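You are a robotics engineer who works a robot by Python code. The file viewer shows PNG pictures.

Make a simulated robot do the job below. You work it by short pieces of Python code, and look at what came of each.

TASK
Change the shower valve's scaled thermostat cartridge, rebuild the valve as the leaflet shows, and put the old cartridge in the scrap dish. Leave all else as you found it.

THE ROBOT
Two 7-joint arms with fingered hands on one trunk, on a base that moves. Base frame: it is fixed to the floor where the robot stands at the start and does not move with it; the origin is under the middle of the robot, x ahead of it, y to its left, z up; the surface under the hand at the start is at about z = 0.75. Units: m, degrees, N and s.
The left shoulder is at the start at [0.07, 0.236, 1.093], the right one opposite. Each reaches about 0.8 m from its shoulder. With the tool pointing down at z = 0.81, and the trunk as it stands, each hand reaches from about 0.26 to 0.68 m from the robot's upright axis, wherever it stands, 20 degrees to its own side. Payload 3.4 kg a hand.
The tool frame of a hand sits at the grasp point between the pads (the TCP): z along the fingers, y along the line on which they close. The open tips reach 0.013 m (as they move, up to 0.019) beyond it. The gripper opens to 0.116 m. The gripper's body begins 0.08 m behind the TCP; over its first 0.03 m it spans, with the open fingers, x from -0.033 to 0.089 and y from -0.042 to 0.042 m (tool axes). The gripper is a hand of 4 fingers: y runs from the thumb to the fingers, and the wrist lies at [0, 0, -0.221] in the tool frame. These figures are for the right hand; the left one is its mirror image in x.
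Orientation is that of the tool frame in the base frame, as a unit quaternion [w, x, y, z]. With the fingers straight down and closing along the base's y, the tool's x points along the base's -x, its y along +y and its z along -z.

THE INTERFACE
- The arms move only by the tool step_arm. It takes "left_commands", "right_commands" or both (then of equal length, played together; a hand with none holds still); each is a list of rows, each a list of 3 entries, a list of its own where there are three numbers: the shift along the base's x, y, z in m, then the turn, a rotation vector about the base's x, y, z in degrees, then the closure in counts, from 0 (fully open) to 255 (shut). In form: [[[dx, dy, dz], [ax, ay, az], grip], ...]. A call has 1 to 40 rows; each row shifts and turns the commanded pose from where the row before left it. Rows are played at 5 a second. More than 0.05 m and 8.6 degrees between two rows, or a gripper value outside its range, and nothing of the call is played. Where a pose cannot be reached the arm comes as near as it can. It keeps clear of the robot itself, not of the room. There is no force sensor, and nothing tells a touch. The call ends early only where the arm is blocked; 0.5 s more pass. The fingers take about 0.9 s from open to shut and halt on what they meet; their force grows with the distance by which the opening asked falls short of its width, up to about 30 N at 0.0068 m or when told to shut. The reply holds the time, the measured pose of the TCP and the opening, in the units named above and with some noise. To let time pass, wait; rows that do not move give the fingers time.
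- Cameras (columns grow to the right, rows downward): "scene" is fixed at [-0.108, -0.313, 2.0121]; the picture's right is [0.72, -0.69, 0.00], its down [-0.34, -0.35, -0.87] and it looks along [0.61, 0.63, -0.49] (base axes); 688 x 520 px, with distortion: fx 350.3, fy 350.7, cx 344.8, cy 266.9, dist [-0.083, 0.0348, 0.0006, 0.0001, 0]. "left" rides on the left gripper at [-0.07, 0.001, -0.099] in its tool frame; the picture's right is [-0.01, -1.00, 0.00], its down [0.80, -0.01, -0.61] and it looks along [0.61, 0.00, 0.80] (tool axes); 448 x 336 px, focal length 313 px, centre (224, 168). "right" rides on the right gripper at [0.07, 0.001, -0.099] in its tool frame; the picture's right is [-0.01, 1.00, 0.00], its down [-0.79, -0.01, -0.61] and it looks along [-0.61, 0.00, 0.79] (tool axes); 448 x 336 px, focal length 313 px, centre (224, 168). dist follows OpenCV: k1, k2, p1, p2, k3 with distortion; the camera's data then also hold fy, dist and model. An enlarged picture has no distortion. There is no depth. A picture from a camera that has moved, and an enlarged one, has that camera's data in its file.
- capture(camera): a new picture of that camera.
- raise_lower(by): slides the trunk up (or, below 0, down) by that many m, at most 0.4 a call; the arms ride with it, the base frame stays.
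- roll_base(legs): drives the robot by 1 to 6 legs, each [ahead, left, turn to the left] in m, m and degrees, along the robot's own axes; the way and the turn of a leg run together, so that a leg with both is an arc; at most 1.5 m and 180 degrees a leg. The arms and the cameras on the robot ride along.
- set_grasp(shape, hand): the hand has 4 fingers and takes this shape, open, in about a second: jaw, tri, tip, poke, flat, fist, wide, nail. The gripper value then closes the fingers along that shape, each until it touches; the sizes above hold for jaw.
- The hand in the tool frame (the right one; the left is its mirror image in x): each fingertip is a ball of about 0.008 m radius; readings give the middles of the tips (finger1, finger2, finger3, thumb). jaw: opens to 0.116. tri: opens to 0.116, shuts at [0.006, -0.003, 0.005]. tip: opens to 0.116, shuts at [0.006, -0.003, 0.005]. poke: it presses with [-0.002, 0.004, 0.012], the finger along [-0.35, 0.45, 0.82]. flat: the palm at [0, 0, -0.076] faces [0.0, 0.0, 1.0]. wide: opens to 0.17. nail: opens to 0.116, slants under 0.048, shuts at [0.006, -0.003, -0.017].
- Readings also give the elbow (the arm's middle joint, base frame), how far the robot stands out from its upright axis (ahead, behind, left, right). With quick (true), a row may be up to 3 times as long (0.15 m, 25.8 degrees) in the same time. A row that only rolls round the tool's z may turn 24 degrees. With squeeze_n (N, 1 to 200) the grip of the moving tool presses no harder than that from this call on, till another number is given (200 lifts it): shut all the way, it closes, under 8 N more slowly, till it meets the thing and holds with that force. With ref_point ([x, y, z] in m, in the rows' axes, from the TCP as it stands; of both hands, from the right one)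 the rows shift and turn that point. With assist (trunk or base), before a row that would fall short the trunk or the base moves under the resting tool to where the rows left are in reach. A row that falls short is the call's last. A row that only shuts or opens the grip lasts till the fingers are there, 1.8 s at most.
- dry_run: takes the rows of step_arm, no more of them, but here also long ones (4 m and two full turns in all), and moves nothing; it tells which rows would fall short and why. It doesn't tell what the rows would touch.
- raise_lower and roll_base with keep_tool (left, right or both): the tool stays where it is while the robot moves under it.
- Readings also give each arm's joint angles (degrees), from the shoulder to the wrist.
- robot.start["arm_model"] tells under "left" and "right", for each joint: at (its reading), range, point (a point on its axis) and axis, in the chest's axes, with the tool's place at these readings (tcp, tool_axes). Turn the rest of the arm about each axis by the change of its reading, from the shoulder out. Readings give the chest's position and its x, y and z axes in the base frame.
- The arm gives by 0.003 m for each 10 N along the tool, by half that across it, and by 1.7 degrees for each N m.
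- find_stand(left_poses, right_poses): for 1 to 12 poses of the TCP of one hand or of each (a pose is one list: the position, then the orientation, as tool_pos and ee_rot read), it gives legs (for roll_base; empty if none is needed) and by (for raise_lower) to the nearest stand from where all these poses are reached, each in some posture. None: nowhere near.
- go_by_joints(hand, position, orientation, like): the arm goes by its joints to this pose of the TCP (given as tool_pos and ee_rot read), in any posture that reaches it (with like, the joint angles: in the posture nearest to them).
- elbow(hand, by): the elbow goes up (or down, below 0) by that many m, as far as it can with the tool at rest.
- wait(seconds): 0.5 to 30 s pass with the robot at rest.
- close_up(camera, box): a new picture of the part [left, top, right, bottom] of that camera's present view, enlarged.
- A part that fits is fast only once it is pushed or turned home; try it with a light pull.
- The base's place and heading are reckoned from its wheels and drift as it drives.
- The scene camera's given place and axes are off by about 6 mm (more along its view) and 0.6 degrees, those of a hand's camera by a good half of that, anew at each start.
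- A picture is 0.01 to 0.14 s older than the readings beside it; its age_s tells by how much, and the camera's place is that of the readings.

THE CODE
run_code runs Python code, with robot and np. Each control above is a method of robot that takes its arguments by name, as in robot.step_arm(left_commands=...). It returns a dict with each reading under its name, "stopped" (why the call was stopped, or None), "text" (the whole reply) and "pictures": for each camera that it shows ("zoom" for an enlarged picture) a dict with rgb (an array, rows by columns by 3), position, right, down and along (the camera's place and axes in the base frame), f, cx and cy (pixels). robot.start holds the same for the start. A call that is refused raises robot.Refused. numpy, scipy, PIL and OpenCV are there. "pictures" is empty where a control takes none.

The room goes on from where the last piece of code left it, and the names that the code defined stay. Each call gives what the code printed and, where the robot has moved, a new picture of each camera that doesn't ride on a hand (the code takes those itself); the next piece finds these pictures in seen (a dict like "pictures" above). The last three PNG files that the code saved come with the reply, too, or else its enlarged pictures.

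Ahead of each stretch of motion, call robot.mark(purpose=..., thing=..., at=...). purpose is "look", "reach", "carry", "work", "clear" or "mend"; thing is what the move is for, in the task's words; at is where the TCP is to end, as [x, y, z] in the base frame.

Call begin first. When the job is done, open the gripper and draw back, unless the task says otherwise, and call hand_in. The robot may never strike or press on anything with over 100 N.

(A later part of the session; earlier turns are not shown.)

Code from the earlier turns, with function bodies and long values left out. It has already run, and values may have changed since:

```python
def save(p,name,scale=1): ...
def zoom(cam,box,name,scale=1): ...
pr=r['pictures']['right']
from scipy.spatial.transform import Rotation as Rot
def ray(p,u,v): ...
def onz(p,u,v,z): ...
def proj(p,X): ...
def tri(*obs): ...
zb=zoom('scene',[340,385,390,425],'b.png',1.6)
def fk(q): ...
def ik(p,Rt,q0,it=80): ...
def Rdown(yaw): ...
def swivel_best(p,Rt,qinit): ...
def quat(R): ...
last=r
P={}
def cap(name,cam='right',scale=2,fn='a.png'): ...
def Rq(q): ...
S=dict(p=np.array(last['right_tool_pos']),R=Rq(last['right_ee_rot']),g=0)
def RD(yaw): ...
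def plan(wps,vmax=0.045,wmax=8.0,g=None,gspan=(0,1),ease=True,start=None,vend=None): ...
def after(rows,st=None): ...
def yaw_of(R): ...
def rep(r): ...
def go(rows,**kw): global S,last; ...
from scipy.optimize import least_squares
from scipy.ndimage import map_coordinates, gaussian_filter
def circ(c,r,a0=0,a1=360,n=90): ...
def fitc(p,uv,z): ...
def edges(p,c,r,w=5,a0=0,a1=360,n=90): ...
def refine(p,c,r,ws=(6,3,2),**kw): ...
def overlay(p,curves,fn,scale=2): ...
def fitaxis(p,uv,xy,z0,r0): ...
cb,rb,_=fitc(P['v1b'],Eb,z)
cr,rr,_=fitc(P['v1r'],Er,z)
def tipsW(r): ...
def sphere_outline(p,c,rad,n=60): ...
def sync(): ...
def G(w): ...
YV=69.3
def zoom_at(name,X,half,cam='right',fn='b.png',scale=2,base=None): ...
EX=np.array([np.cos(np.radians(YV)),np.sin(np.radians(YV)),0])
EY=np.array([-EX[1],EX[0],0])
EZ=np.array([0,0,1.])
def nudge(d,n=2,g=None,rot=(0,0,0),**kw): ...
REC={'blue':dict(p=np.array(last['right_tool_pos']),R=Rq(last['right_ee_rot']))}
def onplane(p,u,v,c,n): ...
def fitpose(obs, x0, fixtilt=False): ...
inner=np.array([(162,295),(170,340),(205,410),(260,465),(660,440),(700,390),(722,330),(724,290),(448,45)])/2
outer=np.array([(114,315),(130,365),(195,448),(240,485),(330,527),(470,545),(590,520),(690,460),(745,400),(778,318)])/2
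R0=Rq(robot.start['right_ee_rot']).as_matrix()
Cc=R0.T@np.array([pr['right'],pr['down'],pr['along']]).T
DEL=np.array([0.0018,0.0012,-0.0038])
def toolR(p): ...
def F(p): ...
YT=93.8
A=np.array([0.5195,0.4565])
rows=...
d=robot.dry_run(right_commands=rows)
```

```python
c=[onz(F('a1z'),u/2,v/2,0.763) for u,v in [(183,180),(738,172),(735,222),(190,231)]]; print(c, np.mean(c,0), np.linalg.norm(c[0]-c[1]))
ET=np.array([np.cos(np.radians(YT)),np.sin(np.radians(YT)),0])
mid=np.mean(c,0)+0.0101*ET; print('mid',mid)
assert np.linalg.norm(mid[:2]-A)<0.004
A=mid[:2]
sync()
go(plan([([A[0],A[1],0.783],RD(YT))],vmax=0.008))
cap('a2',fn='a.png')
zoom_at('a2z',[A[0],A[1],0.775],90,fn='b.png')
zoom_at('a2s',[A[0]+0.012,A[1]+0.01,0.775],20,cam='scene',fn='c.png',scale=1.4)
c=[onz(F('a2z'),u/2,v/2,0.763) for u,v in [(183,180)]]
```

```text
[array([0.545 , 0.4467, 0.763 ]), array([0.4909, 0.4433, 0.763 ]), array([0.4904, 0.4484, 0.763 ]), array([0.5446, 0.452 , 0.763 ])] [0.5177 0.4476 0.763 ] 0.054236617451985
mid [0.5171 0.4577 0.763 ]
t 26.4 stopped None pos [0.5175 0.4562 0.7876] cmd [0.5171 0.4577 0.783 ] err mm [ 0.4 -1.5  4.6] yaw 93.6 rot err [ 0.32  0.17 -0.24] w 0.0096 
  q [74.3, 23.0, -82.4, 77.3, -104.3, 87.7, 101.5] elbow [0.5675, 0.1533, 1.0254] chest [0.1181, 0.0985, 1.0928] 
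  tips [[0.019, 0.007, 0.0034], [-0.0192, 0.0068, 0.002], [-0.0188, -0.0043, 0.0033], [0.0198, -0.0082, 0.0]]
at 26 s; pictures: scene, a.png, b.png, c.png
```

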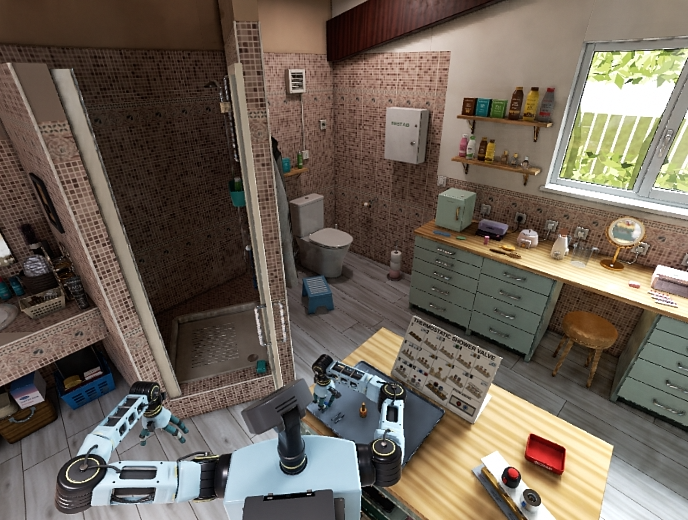

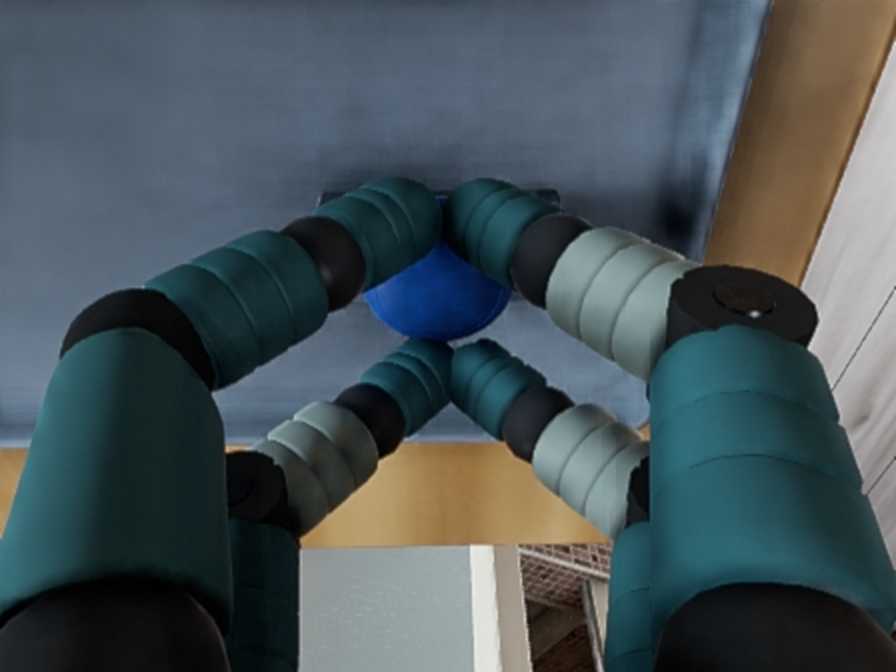

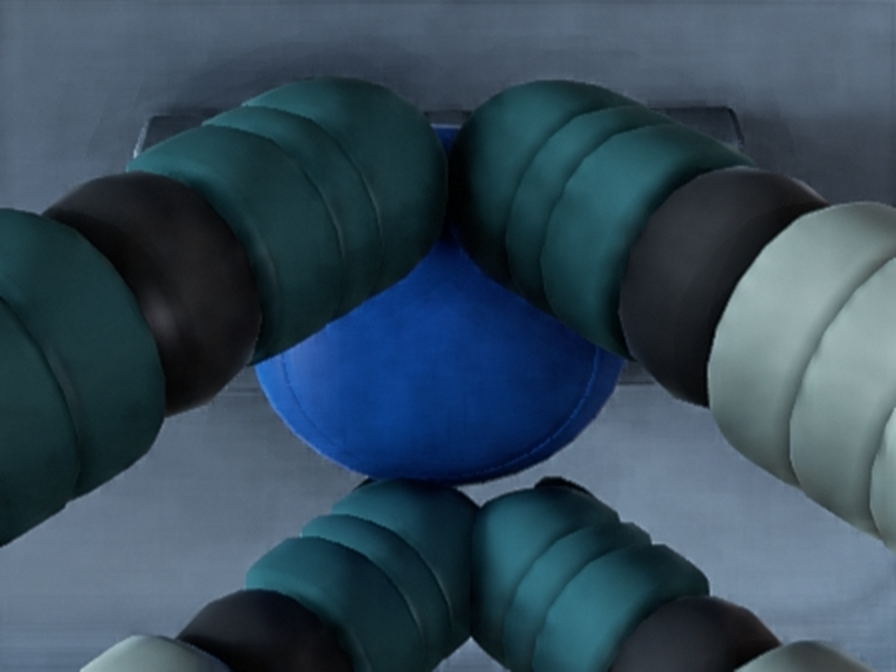

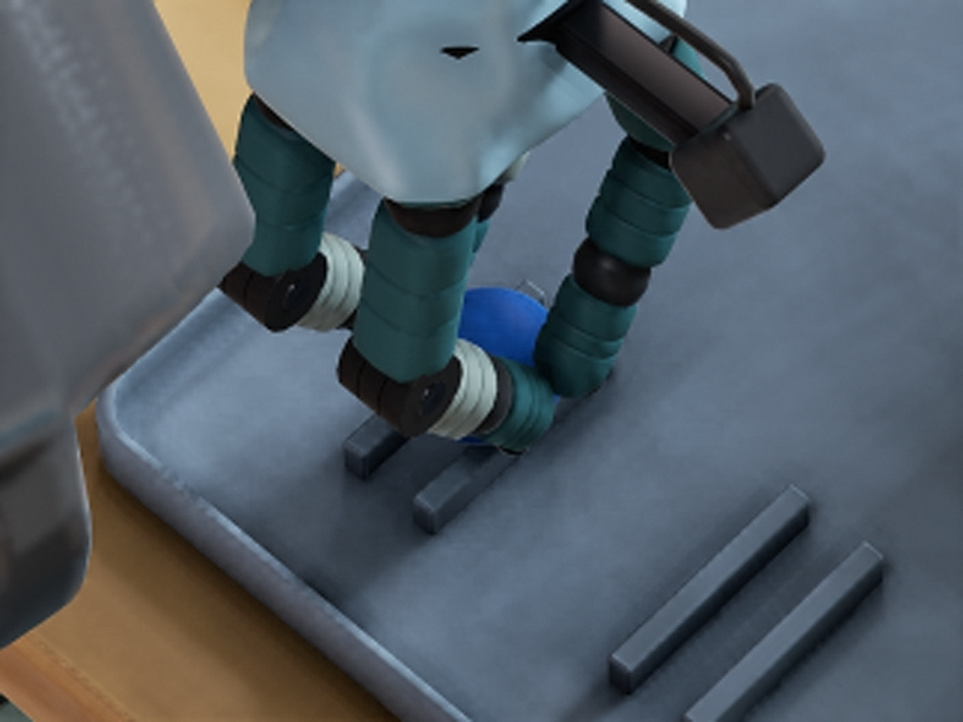

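```python
print([onz(F('a1z'),u/2,v/2,0.756) for u,v in [(197,151),(730,143)]],[onz(F('a2z'),u/2,v/2,0.756) for u,v in [(150,117),(735,108)]])
sync()
nudge([0,0.001,-0.003],2)
cap('a3',fn='a.png')
zoom_at('a3z',[A[0],A[1],0.775],90,fn='b.png')
zoom_at('a3s',[A[0]+0.012,A[1]+0.01,0.775],20,cam='scene',fn='c.png',scale=1.4)
```

```text
[array([0.5446, 0.4465, 0.756 ]), array([0.4907, 0.4431, 0.756 ])] [array([0.5444, 0.4475, 0.756 ]), array([0.4904, 0.444 , 0.756 ])]
t 27.1 stopped None pos [0.5174 0.4567 0.7874] cmd [0.5175 0.4572 0.7846] err mm [-0.1 -0.5  2.8] yaw 93.6 rot err [ 0.32  0.17 -0.24] w 0.0096 
  q [74.3, 22.7, -82.4, 76.7, -104.3, 87.7, 101.2] elbow [0.5669, 0.154, 1.0226] chest [0.1198, 0.0974, 1.0929] 
  tips [[0.019, 0.007, 0.0034], [-0.0192, 0.0068, 0.002], [-0.0188, -0.0043, 0.0033], [0.0198, -0.0082, 0.0]]
at 27 s; pictures: scene, a.png, b.png, c.png
```

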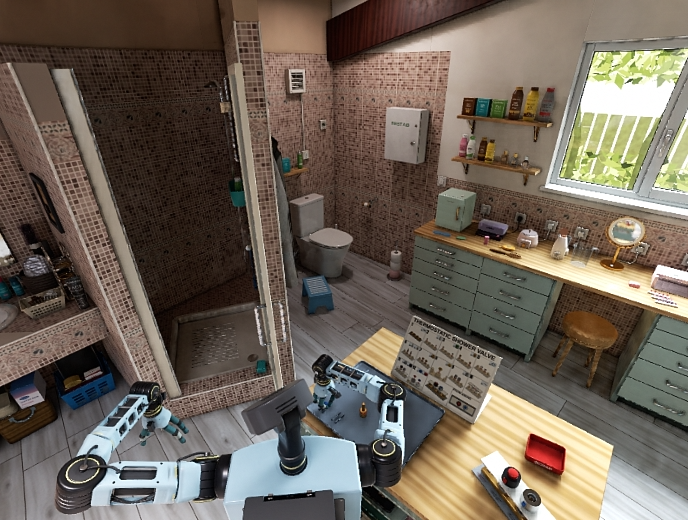

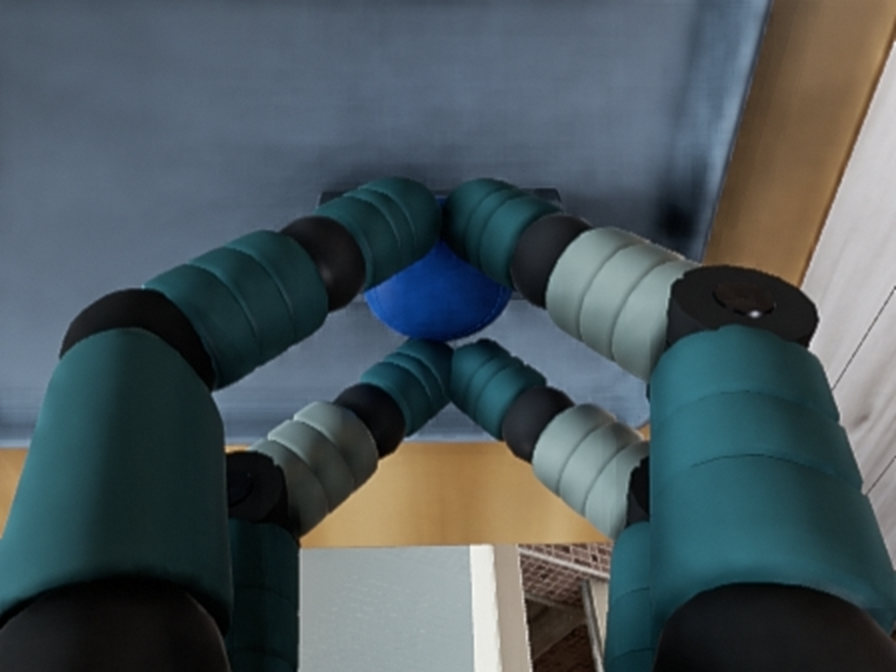

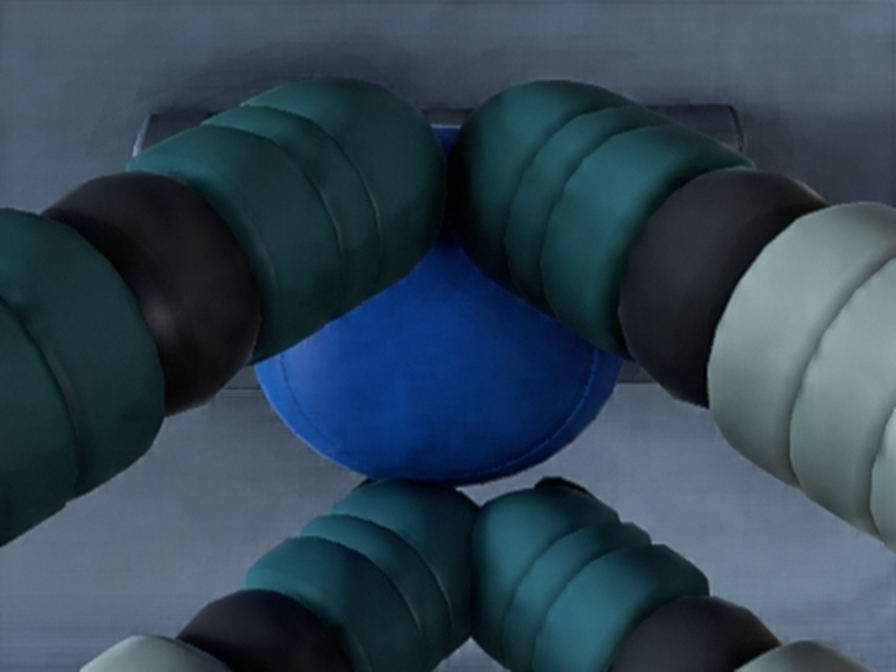

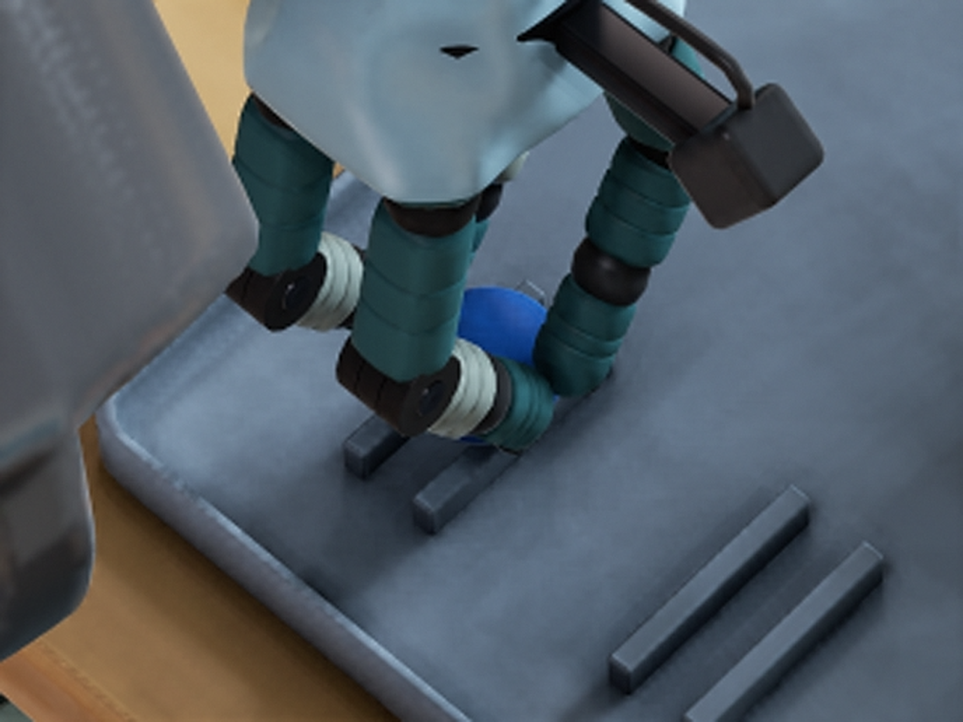

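```python
REC['blue_rest']=dict(p=np.array(last['right_tool_pos']),R=Rq(last['right_ee_rot']))
ZK=0.8608
for k,c0,kw in [('v1b',cb,{}),('v2b',cb,{}),('v3b',cb,dict(a0=200,a1=300)),('v4b',cb,dict(a0=200,a1=300)),('v6b',cb,dict(a0=180,a1=320)),('v1r',cr,{}),('v2r',cr,{})]:
    c_,r_,s_,E_=refine(P[k],np.array([c0[0]-0.0003,c0[1]-0.0008,0.857]),0.0268,ws=(10,5,2),**kw)
    print(k,fitc(F(k),E_,ZK))
```

```text
v1b (array([ 0.7009, -0.3175,  0.8608]), np.float64(0.026665559360055123), np.float64(6.245931337027414e-05))
v2b (array([ 0.7009, -0.3168,  0.8608]), np.float64(0.02678984494756873), np.float64(6.143852073173015e-05))
v3b (array([ 0.7007, -0.318 ,  0.8608]), np.float64(0.02679979543341768), np.float64(2.053486657001992e-05))
v4b (array([ 0.7013, -0.3174,  0.8608]), np.float64(0.026833064969705167), np.float64(2.8959270687420366e-05))
v6b (array([ 0.701 , -0.3169,  0.8608]), np.float64(0.026907338132936536), np.float64(1.9060445590314782e-05))
v1r (array([ 0.7294, -0.2424,  0.8608]), np.float64(0.02652711010171911), np.float64(3.71266854064055e-05))
v2r (array([ 0.7296, -0.2414,  0.8608]), np.float64(0.026670889781549245), np.float64(4.10857956099815e-05))
at 27 s; pictures: none, as the robot has not moved
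```

```python
FLOW=np.array([0.7010,-0.3173,0]); HEAT=np.array([0.7297,-0.2413,0])
def at(c,z): return np.array([c[0],c[1],z])
robot.mark(purpose='clear',thing='blue cap',at=[A[0],A[1],0.82])
S['p']=np.array(last['right_tool_pos'])+[0,0,-0.0076]
rows=[[[0,0,0.005],[0,0,0],255],[[0,0,0],[0,0,0],G(0.032)]]
go(rows)
robot.mark(purpose='reach',thing='red cap',at=list(at(HEAT,0.874)))
go(plan([([A[0],A[1],0.82],RD(YT)),([0.56,0.32,0.895],RD(90)),([0.675,0.02,0.915],RD(78)),(at(HEAT,0.915)+0.03*EX,RD(70)),(at(HEAT,0.893),RD(YV))],vmax=0.045))
cap('r1',fn='a.png')
z=zoom_at('r1z',at(HEAT,0.86),110,fn=None)
c_,r_,s_,E_=refine(F(z),at(HEAT,ZK),0.0268,ws=(10,5,2),a0=205,a1=295); print(c_,r_,s_,len(E_))
overlay(F(z),[circ(at(HEAT,ZK),0.0268)],'b.png')
zoom_at('a4s',[A[0]+0.012,A[1]+0.01,0.775],20,cam='scene',fn='c.png',scale=1.4)
```

```text
t 28.5 stopped None pos [0.516  0.4576 0.7855] cmd [0.5174 0.4567 0.7848] err mm [-1.4  0.9  0.7] yaw 93.6 rot err [-0.01  0.16 -0.24] w 0.0319 
  q [74.3, 22.7, -82.4, 76.9, -104.3, 87.8, 101.5] elbow [0.5673, 0.1554, 1.026] chest [0.1201, 0.1008, 1.0926] 
  tips [[0.0194, 0.0238, 0.0049], [-0.0192, 0.0241, 0.0052], [-0.0191, -0.0259, 0.0055], [0.0194, -0.025, 0.0057]]
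t 33.7 stopped None pos [ 0.7287 -0.2377  0.8947] cmd [ 0.7297 -0.2413  0.893 ] err mm [-1.   3.6  1.7] yaw 69.4 rot err [0.12 0.22 0.08] w 0.0314 
  q [79.3, 131.5, -84.4, 88.5, -82.8, 87.9, 29.2] elbow [0.4229, -0.2562, 1.1257] chest [0.1196, 0.0969, 1.0912] 
  tips [[0.0194, 0.0238, 0.0049], [-0.0192, 0.0241, 0.0052], [-0.0192, -0.0237, 0.005], [0.019, -0.0235, 0.0055]]
[ 0.7283 -0.2536  0.8608] 0.016193935880881593 0.0001547510954153861 46
at 34 s; pictures: scene, a.png, b.png, c.png
```

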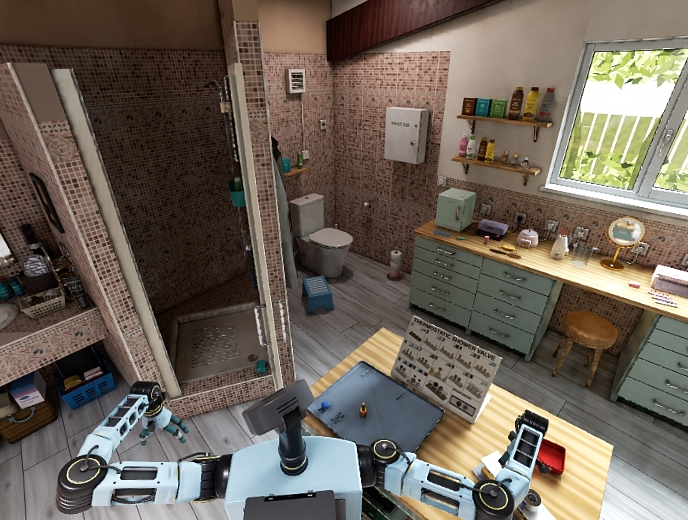

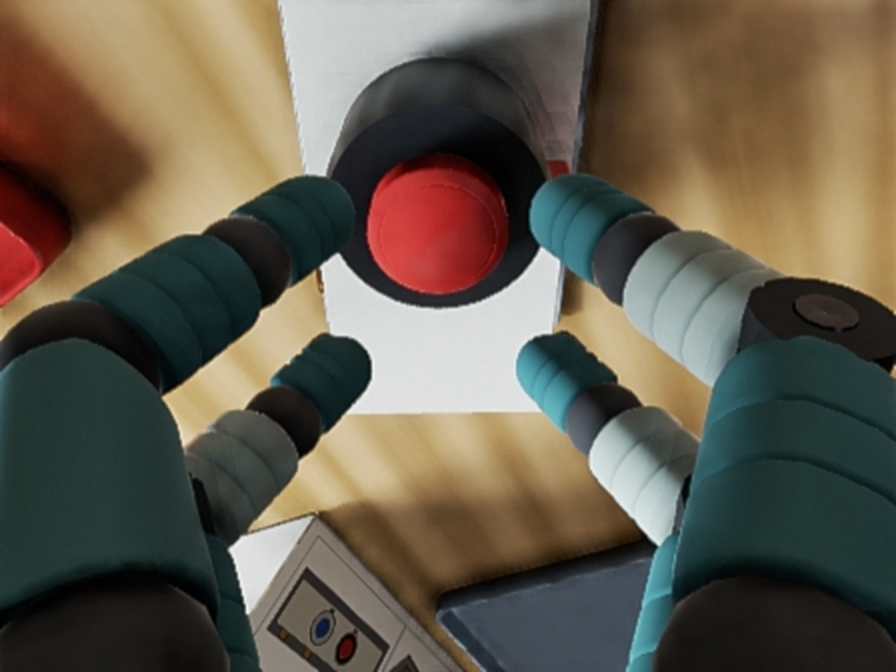

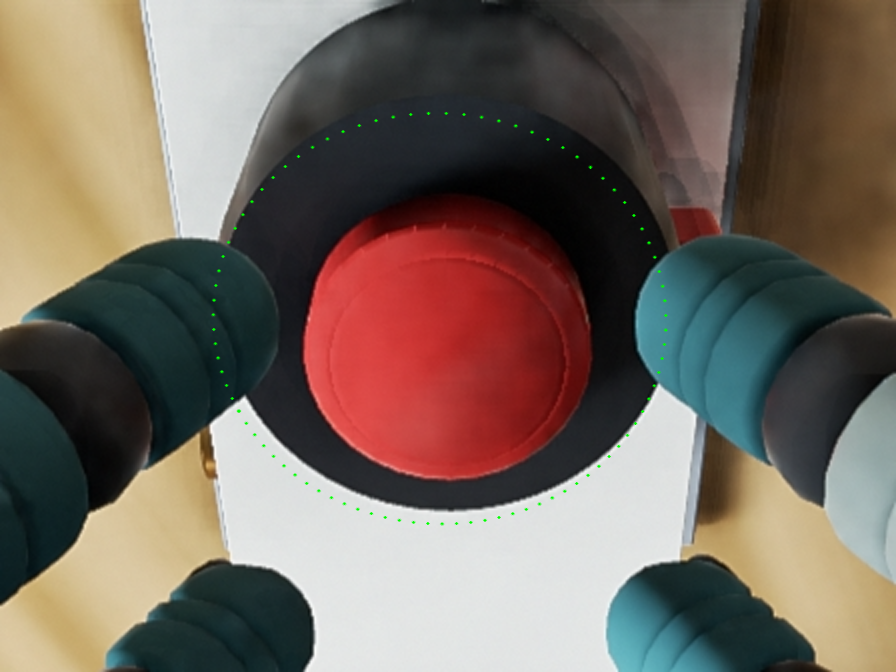

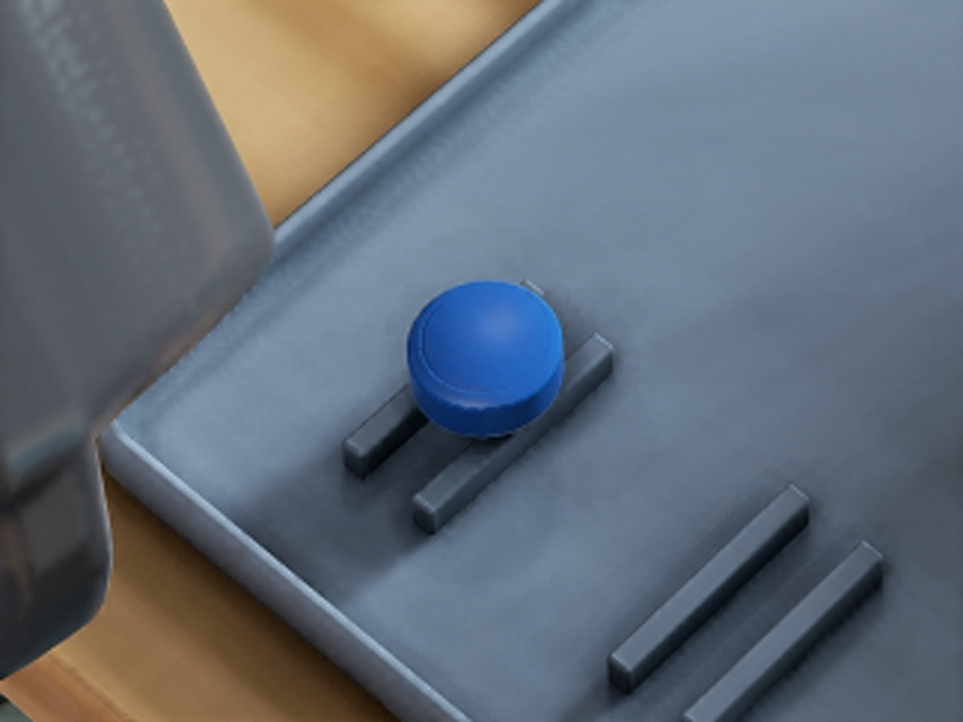

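```python
def locate(p,c0,feats,ws=(12,6,3,2),freez=True,show='b.png',tilt=False):
    """feats: (r, dz, a0, a1). Fits centre of coaxial circles of known radius."""
    p=F(p); c=np.array(c0,float); tl=np.zeros(2)
    def ring(c,tl,r,dz,a0,a1,n):
        return c+Rot.from_rotvec([tl[0],tl[1],0]).apply(circ([0,0,dz],r,a0,a1,n))
    im=gaussian_filter(p['rgb'].astype(float),(0.8,0.8,0)); im=np.sqrt(im+10)
    for w in ws:
        obs=[]; s=np.arange(-w,w+.01,0.25)
        for r,dz,a0,a1 in feats:
            n=max(8,int(abs(a1-a0)/3)); U=proj(p,ring(c,tl,r,dz,a0,a1,n)); T=np.gradient(U,axis=0); N=np.c_[T[:,1],-T[:,0]]; N/=np.linalg.norm(N,axis=1)[:,None]
            for j,(u,nn) in enumerate(zip(U,N)):
                Q=u+s[:,None]*nn-0.5
                if Q.min()<1 or Q[:,0].max()>im.shape[1]-2 or Q[:,1].max()>im.shape[0]-2: continue
                prof=np.stack([map_coordinates(im[...,k],[Q[:,1],Q[:,0]],order=1) for k in range(3)],1)
                g=gaussian_filter(np.linalg.norm(np.gradient(prof,axis=0),axis=1),1.5); i=g.argmax()
                if 1<i<len(s)-2 and g[i]>0.015: obs.append((circ([0,0,dz],r,a0,a1,n)[j],u+s[i]*nn,nn))
        L=np.array([o[0] for o in obs]); E=np.array([o[1] for o in obs]); NN=np.array([o[2] for o in obs])
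        def un(x): return np.array([x[0],x[1],x[2] if freez else c0[2]]),(x[3:5] if tilt else np.zeros(2))
        def res(x):
            cc,t=un(x); return np.r_[((proj(p,cc+Rot.from_rotvec([t[0],t[1],0]).apply(L))-E)*NN).sum(1),1e-3*x[3],1e-3*x[4],1e-3*(x[2]-c0[2])]
        sol=least_squares(res,np.r_[c,tl],loss='soft_l1' if w>3 else 'cauchy',f_scale=0.5,x_scale=[1e-3]*3+[1e-2]*2); c,tl=un(sol.x)
    inl=np.mean(np.abs(sol.fun[:-3])<0.7)
    if show: overlay(p,[ring(c,tl,r,dz,a0,a1,max(8,int(abs(a1-a0)/5))) for r,dz,a0,a1 in feats],show)
    Rt=toolR(p); tcp=p['position']-Rt@(R0.T@(pr['position']-np.array(robot.start['right_tool_pos']))+DEL)
    print('centre',c,'tool',Rt.T@(c-tcp),'inliers',round(inl,2),len(obs),('tilt',np.round(np.degrees(tl),1)) if tilt else '')
    return c
print(R0.T@(pr['position']-np.array(robot.start['right_tool_pos'])), Rq(last['right_ee_rot']).inv().apply(P['r1']['position']-np.array(last['right_tool_pos'])))
c=locate('r1z',at(HEAT,ZK)-0.0018*EX+0.0008*EY,[(0.0268,0,20,120),(0.0268,0,190,310),(0.0131,0.0106,130,370),(0.0163,0,205,295)],ws=(4,3,2))
```

```text
[ 0.0699 -0.     -0.1009] [ 0.0718  0.0006 -0.0995]
centre [ 0.7281 -0.2425  0.8601] tool [ 0.0025 -0.0018  0.0331] inliers 0.86 170
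at 34 s; pictures: b.png
```

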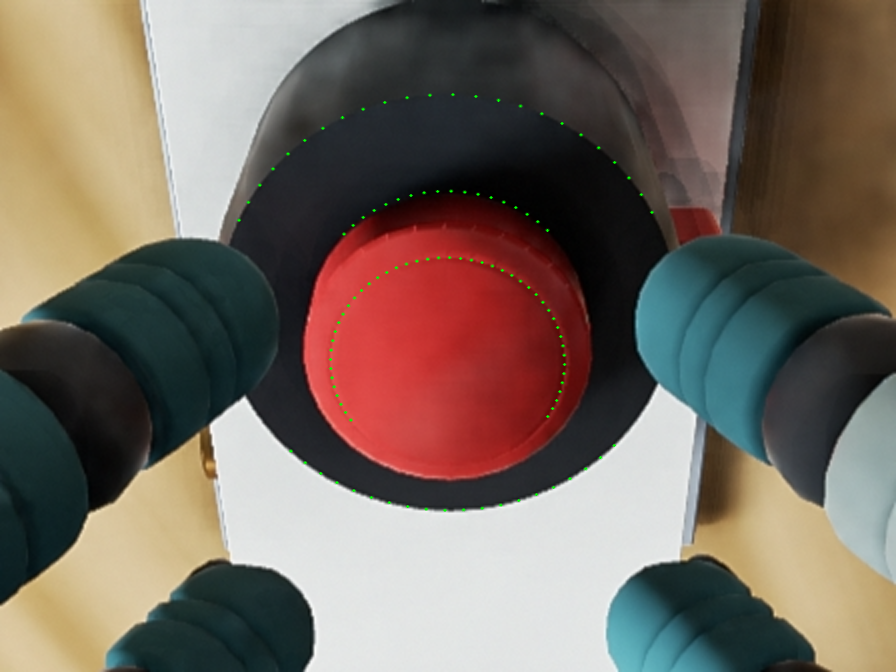

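```python
CP=R0.T@(pr['position']-np.array(robot.start['right_tool_pos']))+DEL
def tcp_of(p): p=F(p); return p['position']-toolR(p)@CP
def intool(p,X): return toolR(F(p)).T@(np.array(X)-tcp_of(p))
c,t,res=fitpose([(F('v6d'),inner,0.0131,0),(F('v6d'),outer,0.0160,-0.0021)],[0.704,-0.315,0.887]); print('held cap',intool('v6d',c),t)
c,t,res=fitpose([(F('v6d'),inner,0.0131,0),(F('v6d'),outer,0.0160,-0.0021)],[0.704,-0.315,0.887],fixtilt=True); print('held cap level',intool('v6d',c))
for k in ('v1b','v2b','v3b','v4b','v5b','v6b'):
    fe=[(0.0268,0,50,88),(0.0268,0,210,290)] if k not in('v1b','v2b') else [(0.0268,0,0,359)]
    if k=='v6b': fe=[(0.0268,0,170,330)]
    else: fe.append((0.0131,0.0106,150,350))
    print(k,end=' '); c=locate(k,at(FLOW,ZK),fe,ws=(10,5,3,2),show=None); print('    tcp by knob',at(FLOW,ZK)-(c-tcp_of(k)),'by cam reading',tcp_of(k))
print(np.degrees(Rot.from_matrix(toolR(P['r1'])@Rq(last['right_ee_rot']).as_matrix().T).as_rotvec()))
```

```text
held cap [ 0.0006 -0.0013  0.0052] [1.0153 0.658 ]
held cap level [ 0.0007 -0.0012  0.005 ]
v1b centre [ 0.701  -0.3172  0.8598] tool [-0.0191  0.0052  0.1076] inliers 0.93 178 
    tcp by knob [ 0.6991 -0.3372  0.9684] by cam reading [ 0.6991 -0.3371  0.9674]
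v2b centre [ 0.701  -0.3168  0.8607] tool [ 0.0015 -0.0009  0.0311] inliers 0.84 179 
    tcp by knob [ 0.7007 -0.3156  0.8919] by cam reading [ 0.7006 -0.3151  0.8918]
v3b centre [ 0.7008 -0.3179  0.8603] tool [0.002  0.0018 0.0124] inliers 0.91 92 
    tcp by knob [ 0.7034 -0.3161  0.8732] by cam reading [ 0.7032 -0.3166  0.8727]
v4b centre [ 0.7013 -0.3176  0.8609] tool [0.0022 0.0003 0.0119] inliers 0.74 95 
    tcp by knob [ 0.702  -0.3153  0.8727] by cam reading [ 0.7023 -0.3156  0.8728]
v5b centre [ 0.7006 -0.3182  0.8603] tool [ 0.0017 -0.0002  0.0128] inliers 0.74 92 
    tcp by knob [ 0.7015 -0.3157  0.8736] by cam reading [ 0.7011 -0.3166  0.873 ]
v6b centre [ 0.7008 -0.3173  0.8616] tool [ 0.0003 -0.      0.0374] inliers 0.98 52 
    tcp by knob [ 0.7011 -0.3171  0.8982] by cam reading [ 0.701  -0.3171  0.899 ]
[-0.1762 -0.0351  0.0251]
at 34 s; pictures: none, as the robot has not moved
```

```python
DEL=np.array([0.0012,0.0017,-0.0038]); CP=R0.T@(pr['position']-np.array(robot.start['right_tool_pos']))+DEL
CAPF=[(0.0268,0,50,88),(0.0268,0,215,285),(0.0131,0.0106,150,350)]
def ease(d,n,g=None,rot=(0,0,0),gspan=1.0):
    w=np.array([min(i+1,n-i,3) for i in range(n)],float); w/=w.sum(); g0=S['g']; g1=g0 if g is None else g
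    return [[list(map(float,np.array(d)*w[i])),list(map(float,np.array(rot)*w[i])),float(round(g0+(g1-g0)*min(1,(i+1)/(n*gspan)),1))] for i in range(n)]
c=locate('r1z',at(HEAT,ZK)-0.0018*EX+0.0008*EY,[(0.0268,0,20,120),(0.0268,0,190,310),(0.0131,0.0106,130,370)],ws=(8,4,3,2),show=None)
d=c+[0,0,0.0122]-tcp_of('r1z'); print(d)
sync()
go(ease(d,4,g=G(0.027),gspan=0.5))
z=zoom_at('r2z',at(HEAT,0.86),110,fn=None)
c=locate('r2z',c,CAPF,ws=(8,4,3,2))
```

```text
centre [ 0.7279 -0.2418  0.8602] tool [ 0.0019 -0.0013  0.033 ] inliers 0.99 145 
[ 0.0004 -0.0023 -0.0208]
t 34.9 stopped None pos [ 0.7301 -0.242   0.8734] cmd [ 0.7291 -0.24    0.8739] err mm [ 1.  -2.  -0.5] yaw 69.5 rot err [0.15 0.38 0.18] w 0.0267 
  q [82.5, 130.7, -89.0, 87.6, -84.7, 85.7, 28.7] elbow [0.4329, -0.2561, 1.1132] chest [0.1203, 0.098, 1.0946] 
  tips [[0.0186, 0.021, 0.0037], [-0.0185, 0.0204, 0.0038], [-0.0193, -0.0208, 0.005], [0.0185, -0.0214, 0.0049]]
centre [ 0.728  -0.2411  0.8603] tool [0.0001 0.0011 0.0125] inliers 0.98 98
at 35 s; pictures: scene, b.png
```

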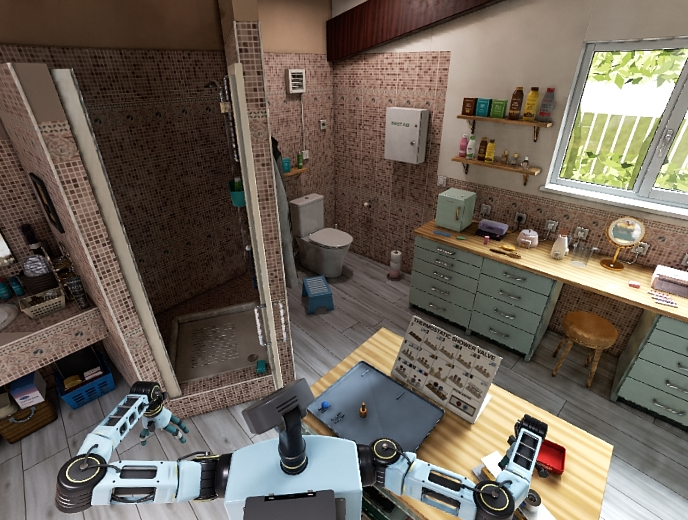

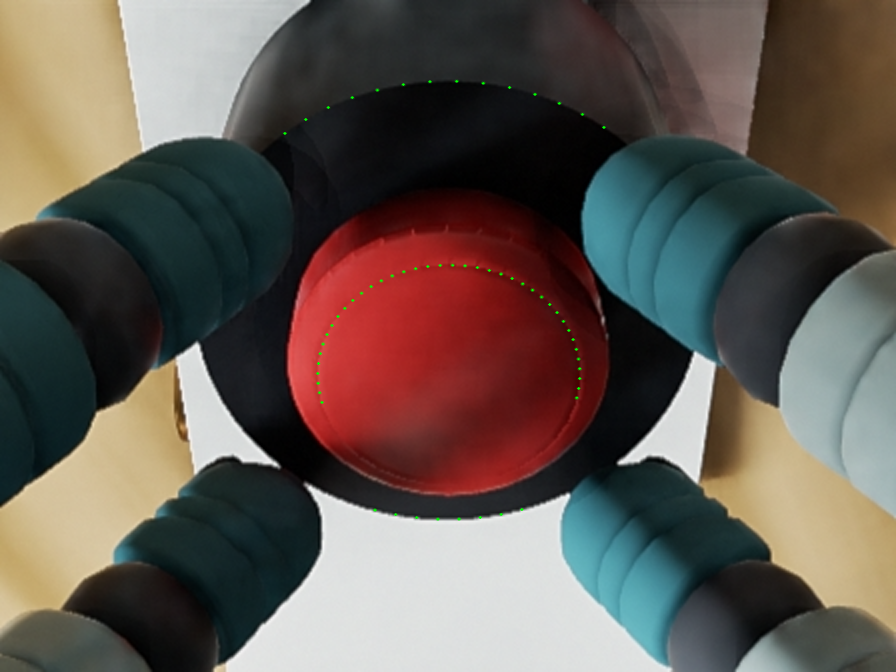

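```python
robot.mark(purpose='work',thing='red cap',at=list(at(HEAT,0.90)))
go([[list(0.0008*EY),[0,0,0],S['g']],[[0,0,0],[0,0,0],255]],squeeze_n=15)
z=zoom_at('r3z',at(HEAT,0.86),110,fn='a.png')
c=locate('r3z',c,CAPF,ws=(8,4,3,2),show=None)
REC['red']=dict(p=tcp_of('r3z'))
sync()
go([[[0,0,d],[0,0,0],255] for d in (0.002,0.003,0.003,0.004,0.005,0.006,0.006)])
z=zoom_at('r4z',at(HEAT,0.875),110,fn='b.png')
```

```text
t 36.0 stopped None pos [ 0.7293 -0.242   0.8742] cmd [ 0.7284 -0.2397  0.8739] err mm [ 0.9 -2.3  0.3] yaw 69.4 rot err [-0.04  0.25  0.08] w 0.0227 
  q [82.4, 131.0, -88.9, 88.0, -84.8, 85.8, 28.9] elbow [0.428, -0.2565, 1.1173] chest [0.1198, 0.0984, 1.0945] 
  tips [[0.0189, 0.0153, 0.0049], [-0.0194, 0.0185, 0.0038], [-0.0187, -0.0194, 0.0047], [0.0185, -0.0214, 0.0049]]
centre [ 0.7276 -0.242   0.8599] tool [-0.0003 -0.0004  0.013 ] inliers 0.98 91 
t 38.1 stopped None pos [ 0.7302 -0.2432  0.9023] cmd [ 0.7293 -0.242   0.9032] err mm [ 0.9 -1.2 -0.9] yaw 69.3 rot err [-0.04  0.25  0.02] w 0.0 
  q [80.5, 131.5, -83.9, 87.9, -83.5, 89.4, 28.6] elbow [0.4262, -0.2547, 1.1244] chest [0.1205, 0.0979, 1.0945] 
  tips [[0.0197, 0.004, 0.0053], [-0.0197, 0.0061, 0.0045], [-0.0189, -0.0048, 0.0041], [0.0191, -0.0073, 0.0048]]
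at 38 s; pictures: scene, a.png, b.png
```

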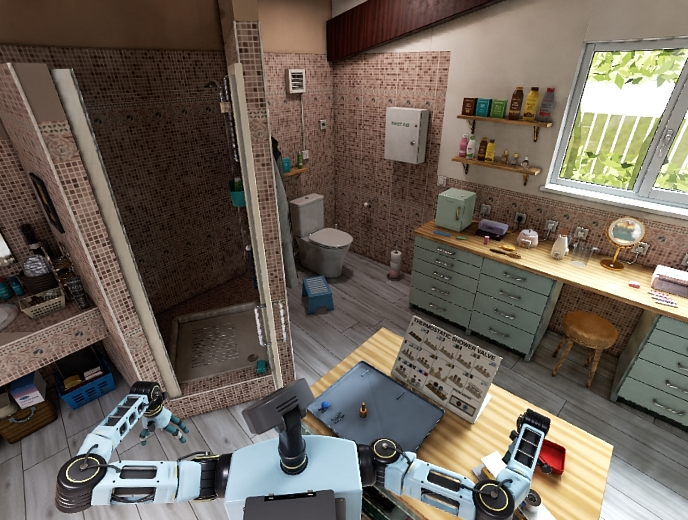

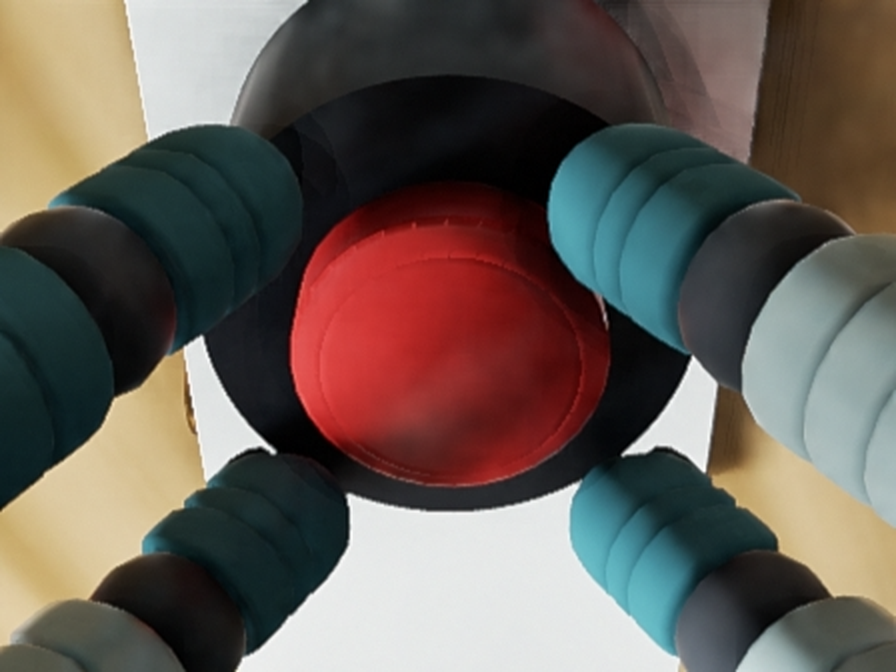

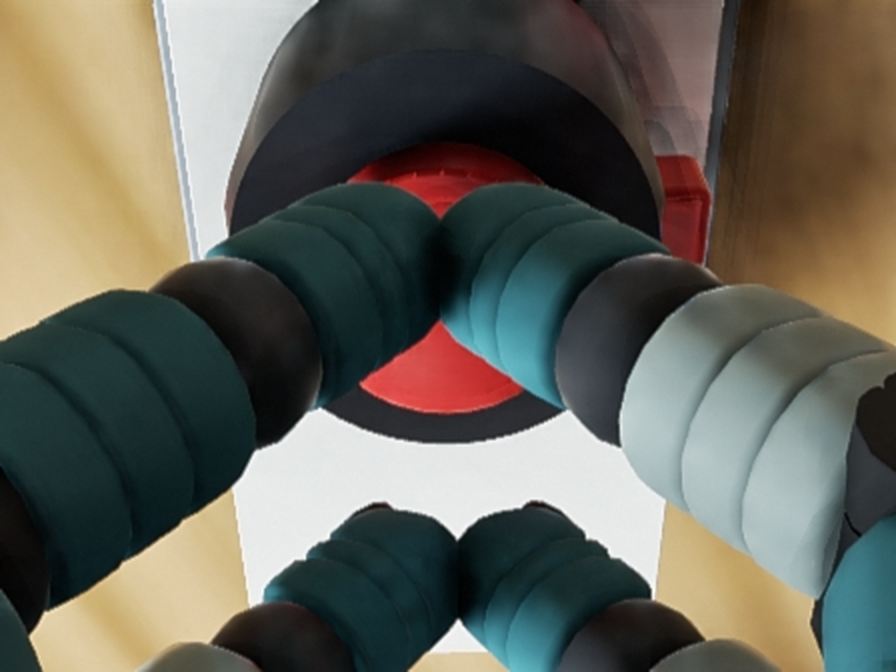

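```python
robot.mark(purpose='mend',thing='red cap',at=list(at(HEAT,0.874)))
c=locate('r4z',c,[(0.0268,0,40,98),(0.0268,0,180,320),(0.0163,0.0005,215,285)],ws=(8,4,3,2),show=None)
d=c+[0,0,0.0136]-tcp_of('r4z'); print(d)
sync()
go([[[0,0,0],[0,0,0],G(0.026)]]+[[a,b,G(0.026)] for a,b,_ in ease(d,5)])
z=zoom_at('r5z',at(HEAT,0.86),110,fn=None)
c=locate('r5z',c,CAPF,ws=(8,4,3,2))
```

```text
centre [ 0.7286 -0.2415  0.8599] tool [-0.0013 -0.0008  0.041 ] inliers 0.95 88 
[ 0.0011  0.001  -0.0274]
t 40.3 stopped None pos [ 0.7318 -0.2408  0.8757] cmd [ 0.7313 -0.2422  0.8749] err mm [0.5 1.4 0.8] yaw 69.3 rot err [0.06 0.32 0.02] w 0.0261 
  q [81.1, 130.8, -88.5, 87.9, -83.8, 85.2, 28.9] elbow [0.4267, -0.2577, 1.1213] chest [0.1206, 0.0979, 1.0945] 
  tips [[0.0191, 0.0215, 0.0049], [-0.0189, 0.021, 0.0048], [-0.0194, -0.0217, 0.0048], [0.0186, -0.0213, 0.004]]
centre [ 0.7299 -0.241   0.8596] tool [0.0009 0.0008 0.0145] inliers 0.96 96
at 40 s; pictures: scene, b.png
```

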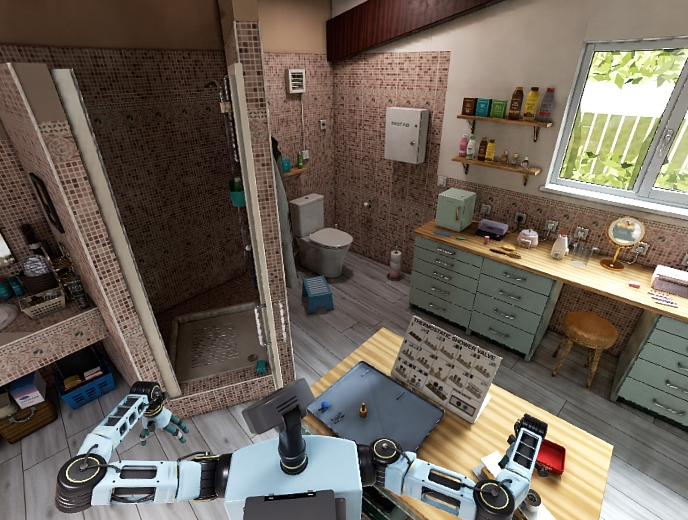

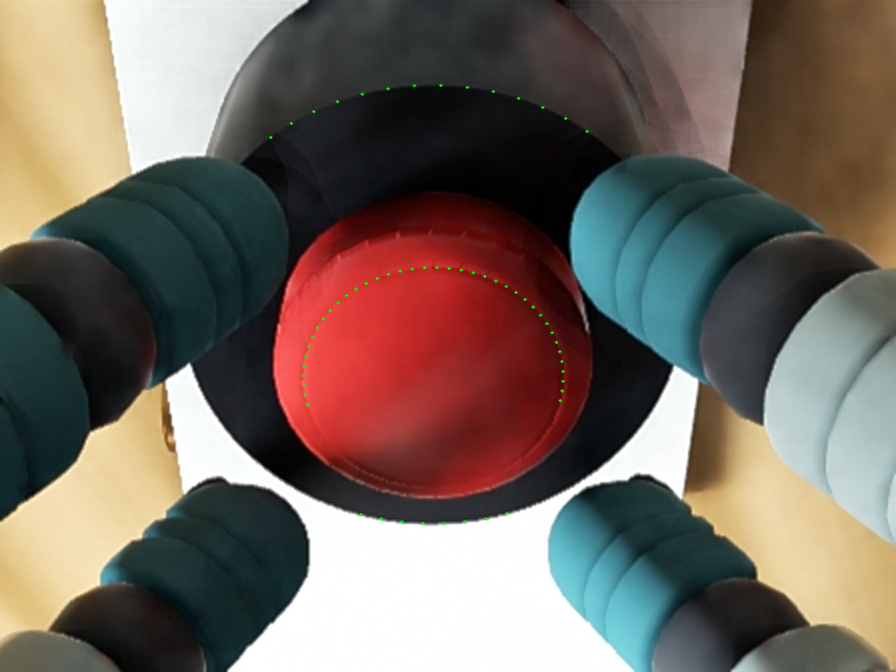

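```python
sync()
go([[list(-0.0008*EX+0.0006*EY-0.0008*EZ),[0,0,0],S['g']],[[0,0,0],[0,0,0],255],[[0,0,0],[0,0,0],255]],squeeze_n=15)
z=zoom_at('r6z',at(HEAT,0.86),110,fn=None)
c=locate('r6z',c,CAPF,ws=(8,4,3,2))
```

```text
t 41.9 stopped None pos [ 0.7299 -0.2421  0.8745] cmd [ 0.731  -0.2413  0.8749] err mm [-1.1 -0.8 -0.4] yaw 69.3 rot err [-0.04  0.25  0.02] w 0.011 
  q [81.1, 131.0, -88.7, 88.2, -83.8, 84.9, 29.0] elbow [0.4283, -0.2587, 1.1216] chest [0.1203, 0.098, 1.0945] 
  tips [[0.0188, 0.0131, 0.0044], [-0.0188, 0.0048, 0.0028], [-0.0196, -0.007, 0.0031], [0.0191, -0.0136, 0.0025]]
centre [ 0.7279 -0.2427  0.8605] tool [ 0.0008 -0.0005  0.0127] inliers 0.91 91
at 42 s; pictures: scene, b.png
```

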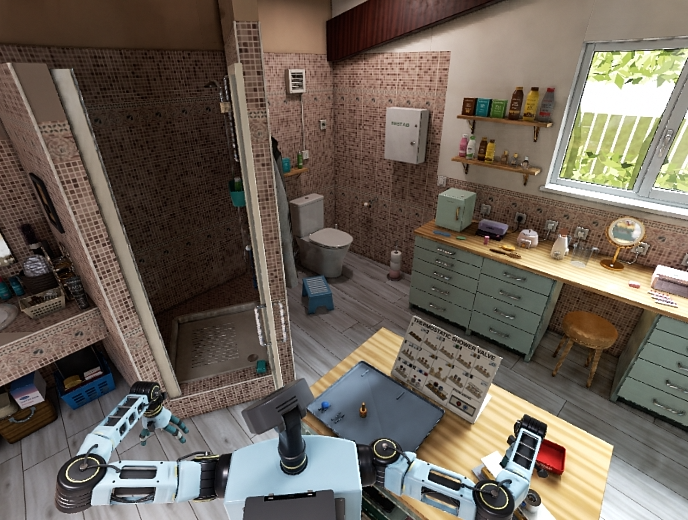

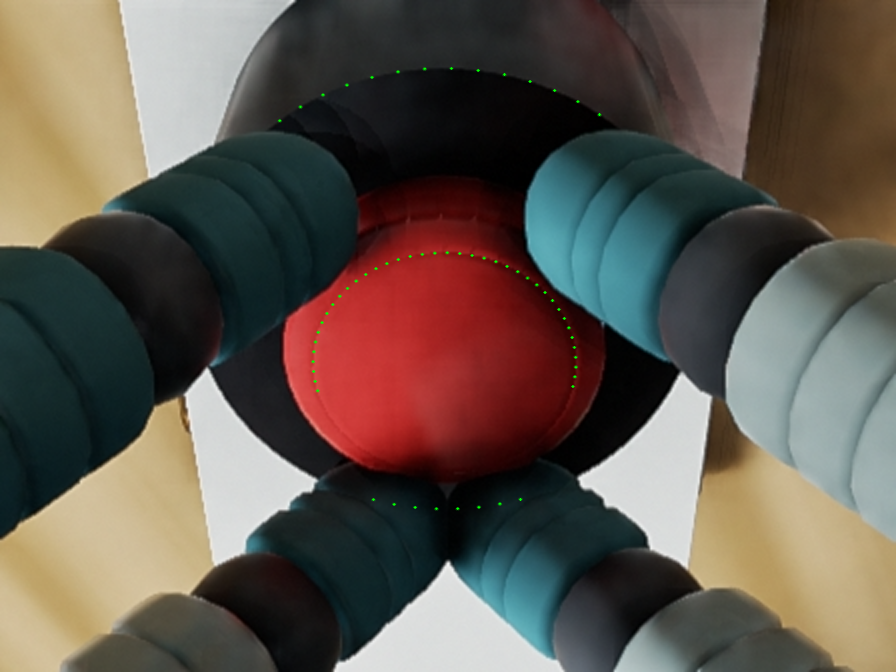

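```python
robot.mark(purpose='work',thing='red cap',at=list(at(HEAT,0.90)))
sync()
go([[[0,0,d],[0,0,0],255] for d in (0.001,0.002,0.003,0.004,0.005,0.006,0.006)])
z=zoom_at('r7z',at(HEAT,0.88),110,fn='b.png')
```

```text
t 44.0 stopped None pos [ 0.7316 -0.2425  0.9008] cmd [ 0.7299 -0.2421  0.9015] err mm [ 1.7 -0.4 -0.7] yaw 69.3 rot err [-0.04  0.25  0.02] w 0.0083 
  q [81.2, 131.3, -84.3, 87.7, -84.1, 89.5, 28.7] elbow [0.4252, -0.2574, 1.124] chest [0.1199, 0.0969, 1.0968] 
  tips [[0.0182, 0.0069, 0.002], [-0.0189, 0.0038, 0.0032], [-0.0186, -0.0053, 0.0043], [0.0183, -0.008, 0.002]]
at 44 s; pictures: scene, b.png
```

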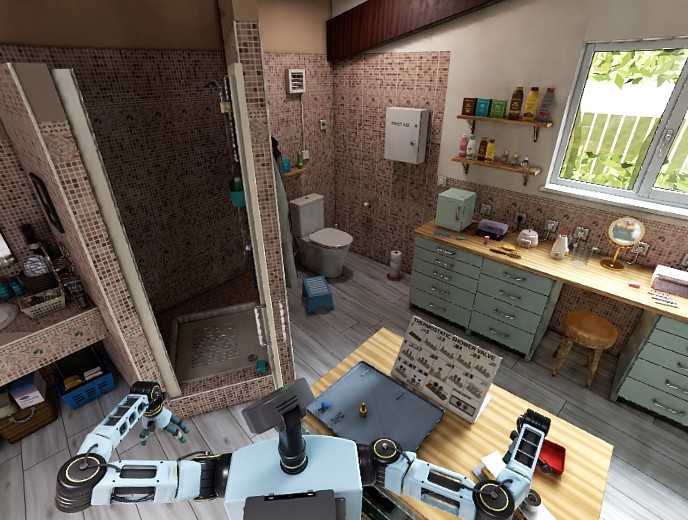

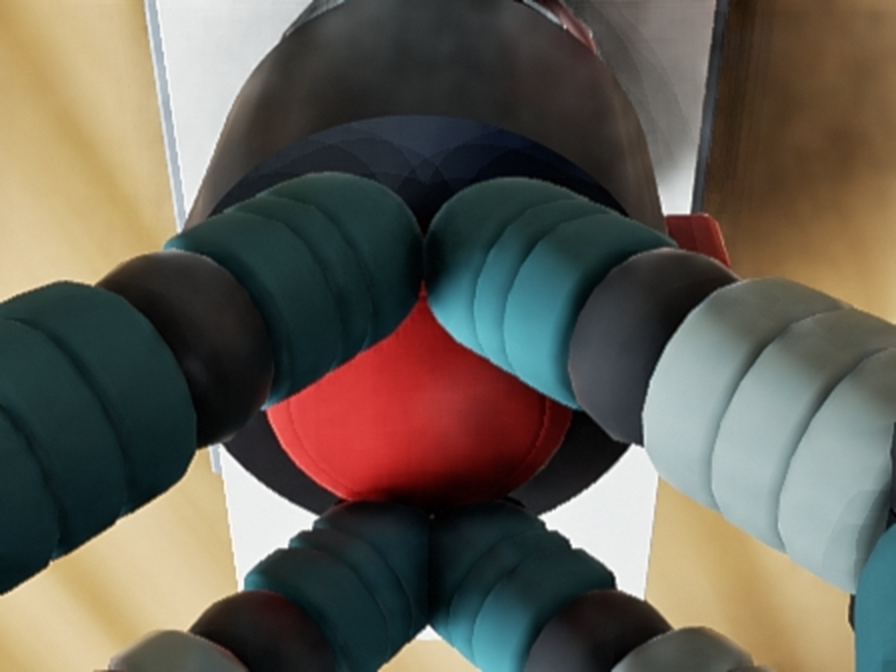

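```python
cap('r7',fn='a.png')
tcp=tcp_of('r7z')
ck=locate('r7z',tcp+[0,0,-0.015],[(0.0268,0,15,45),(0.0268,0,98,125),(0.0268,0,210,290)],ws=(10,6,3,2),tilt=False,show='b.png')
ck=locate('r7z',ck,[(0.0268,0,15,45),(0.0268,0,98,125),(0.0268,0,210,290)],ws=(3,2),tilt=True,show=None)
cc=locate('r7z',tcp+[0,0,-0.005],[(0.0131,0,-15,30),(0.0131,0,110,150),(0.016,-0.0021,-15,35),(0.016,-0.0021,105,150)],ws=(5,3,2),show=None)
P['r7y']=zoom('right',[144,10,304,130],'c.png',2)
```

```text
centre [ 0.7311 -0.2402  0.8821] tool [-0.0026 -0.0008  0.0181] inliers 0.81 32 
centre [ 0.7311 -0.2418  0.8844] tool [-0.001  -0.0014  0.0158] inliers 0.98 44 ('tilt', array([-0.7,  2.5]))
centre [ 0.7315 -0.2384  0.8901] tool [-0.0044 -0.0005  0.0101] inliers 0.61 38
at 44 s; pictures: a.png, b.png, c.png
```

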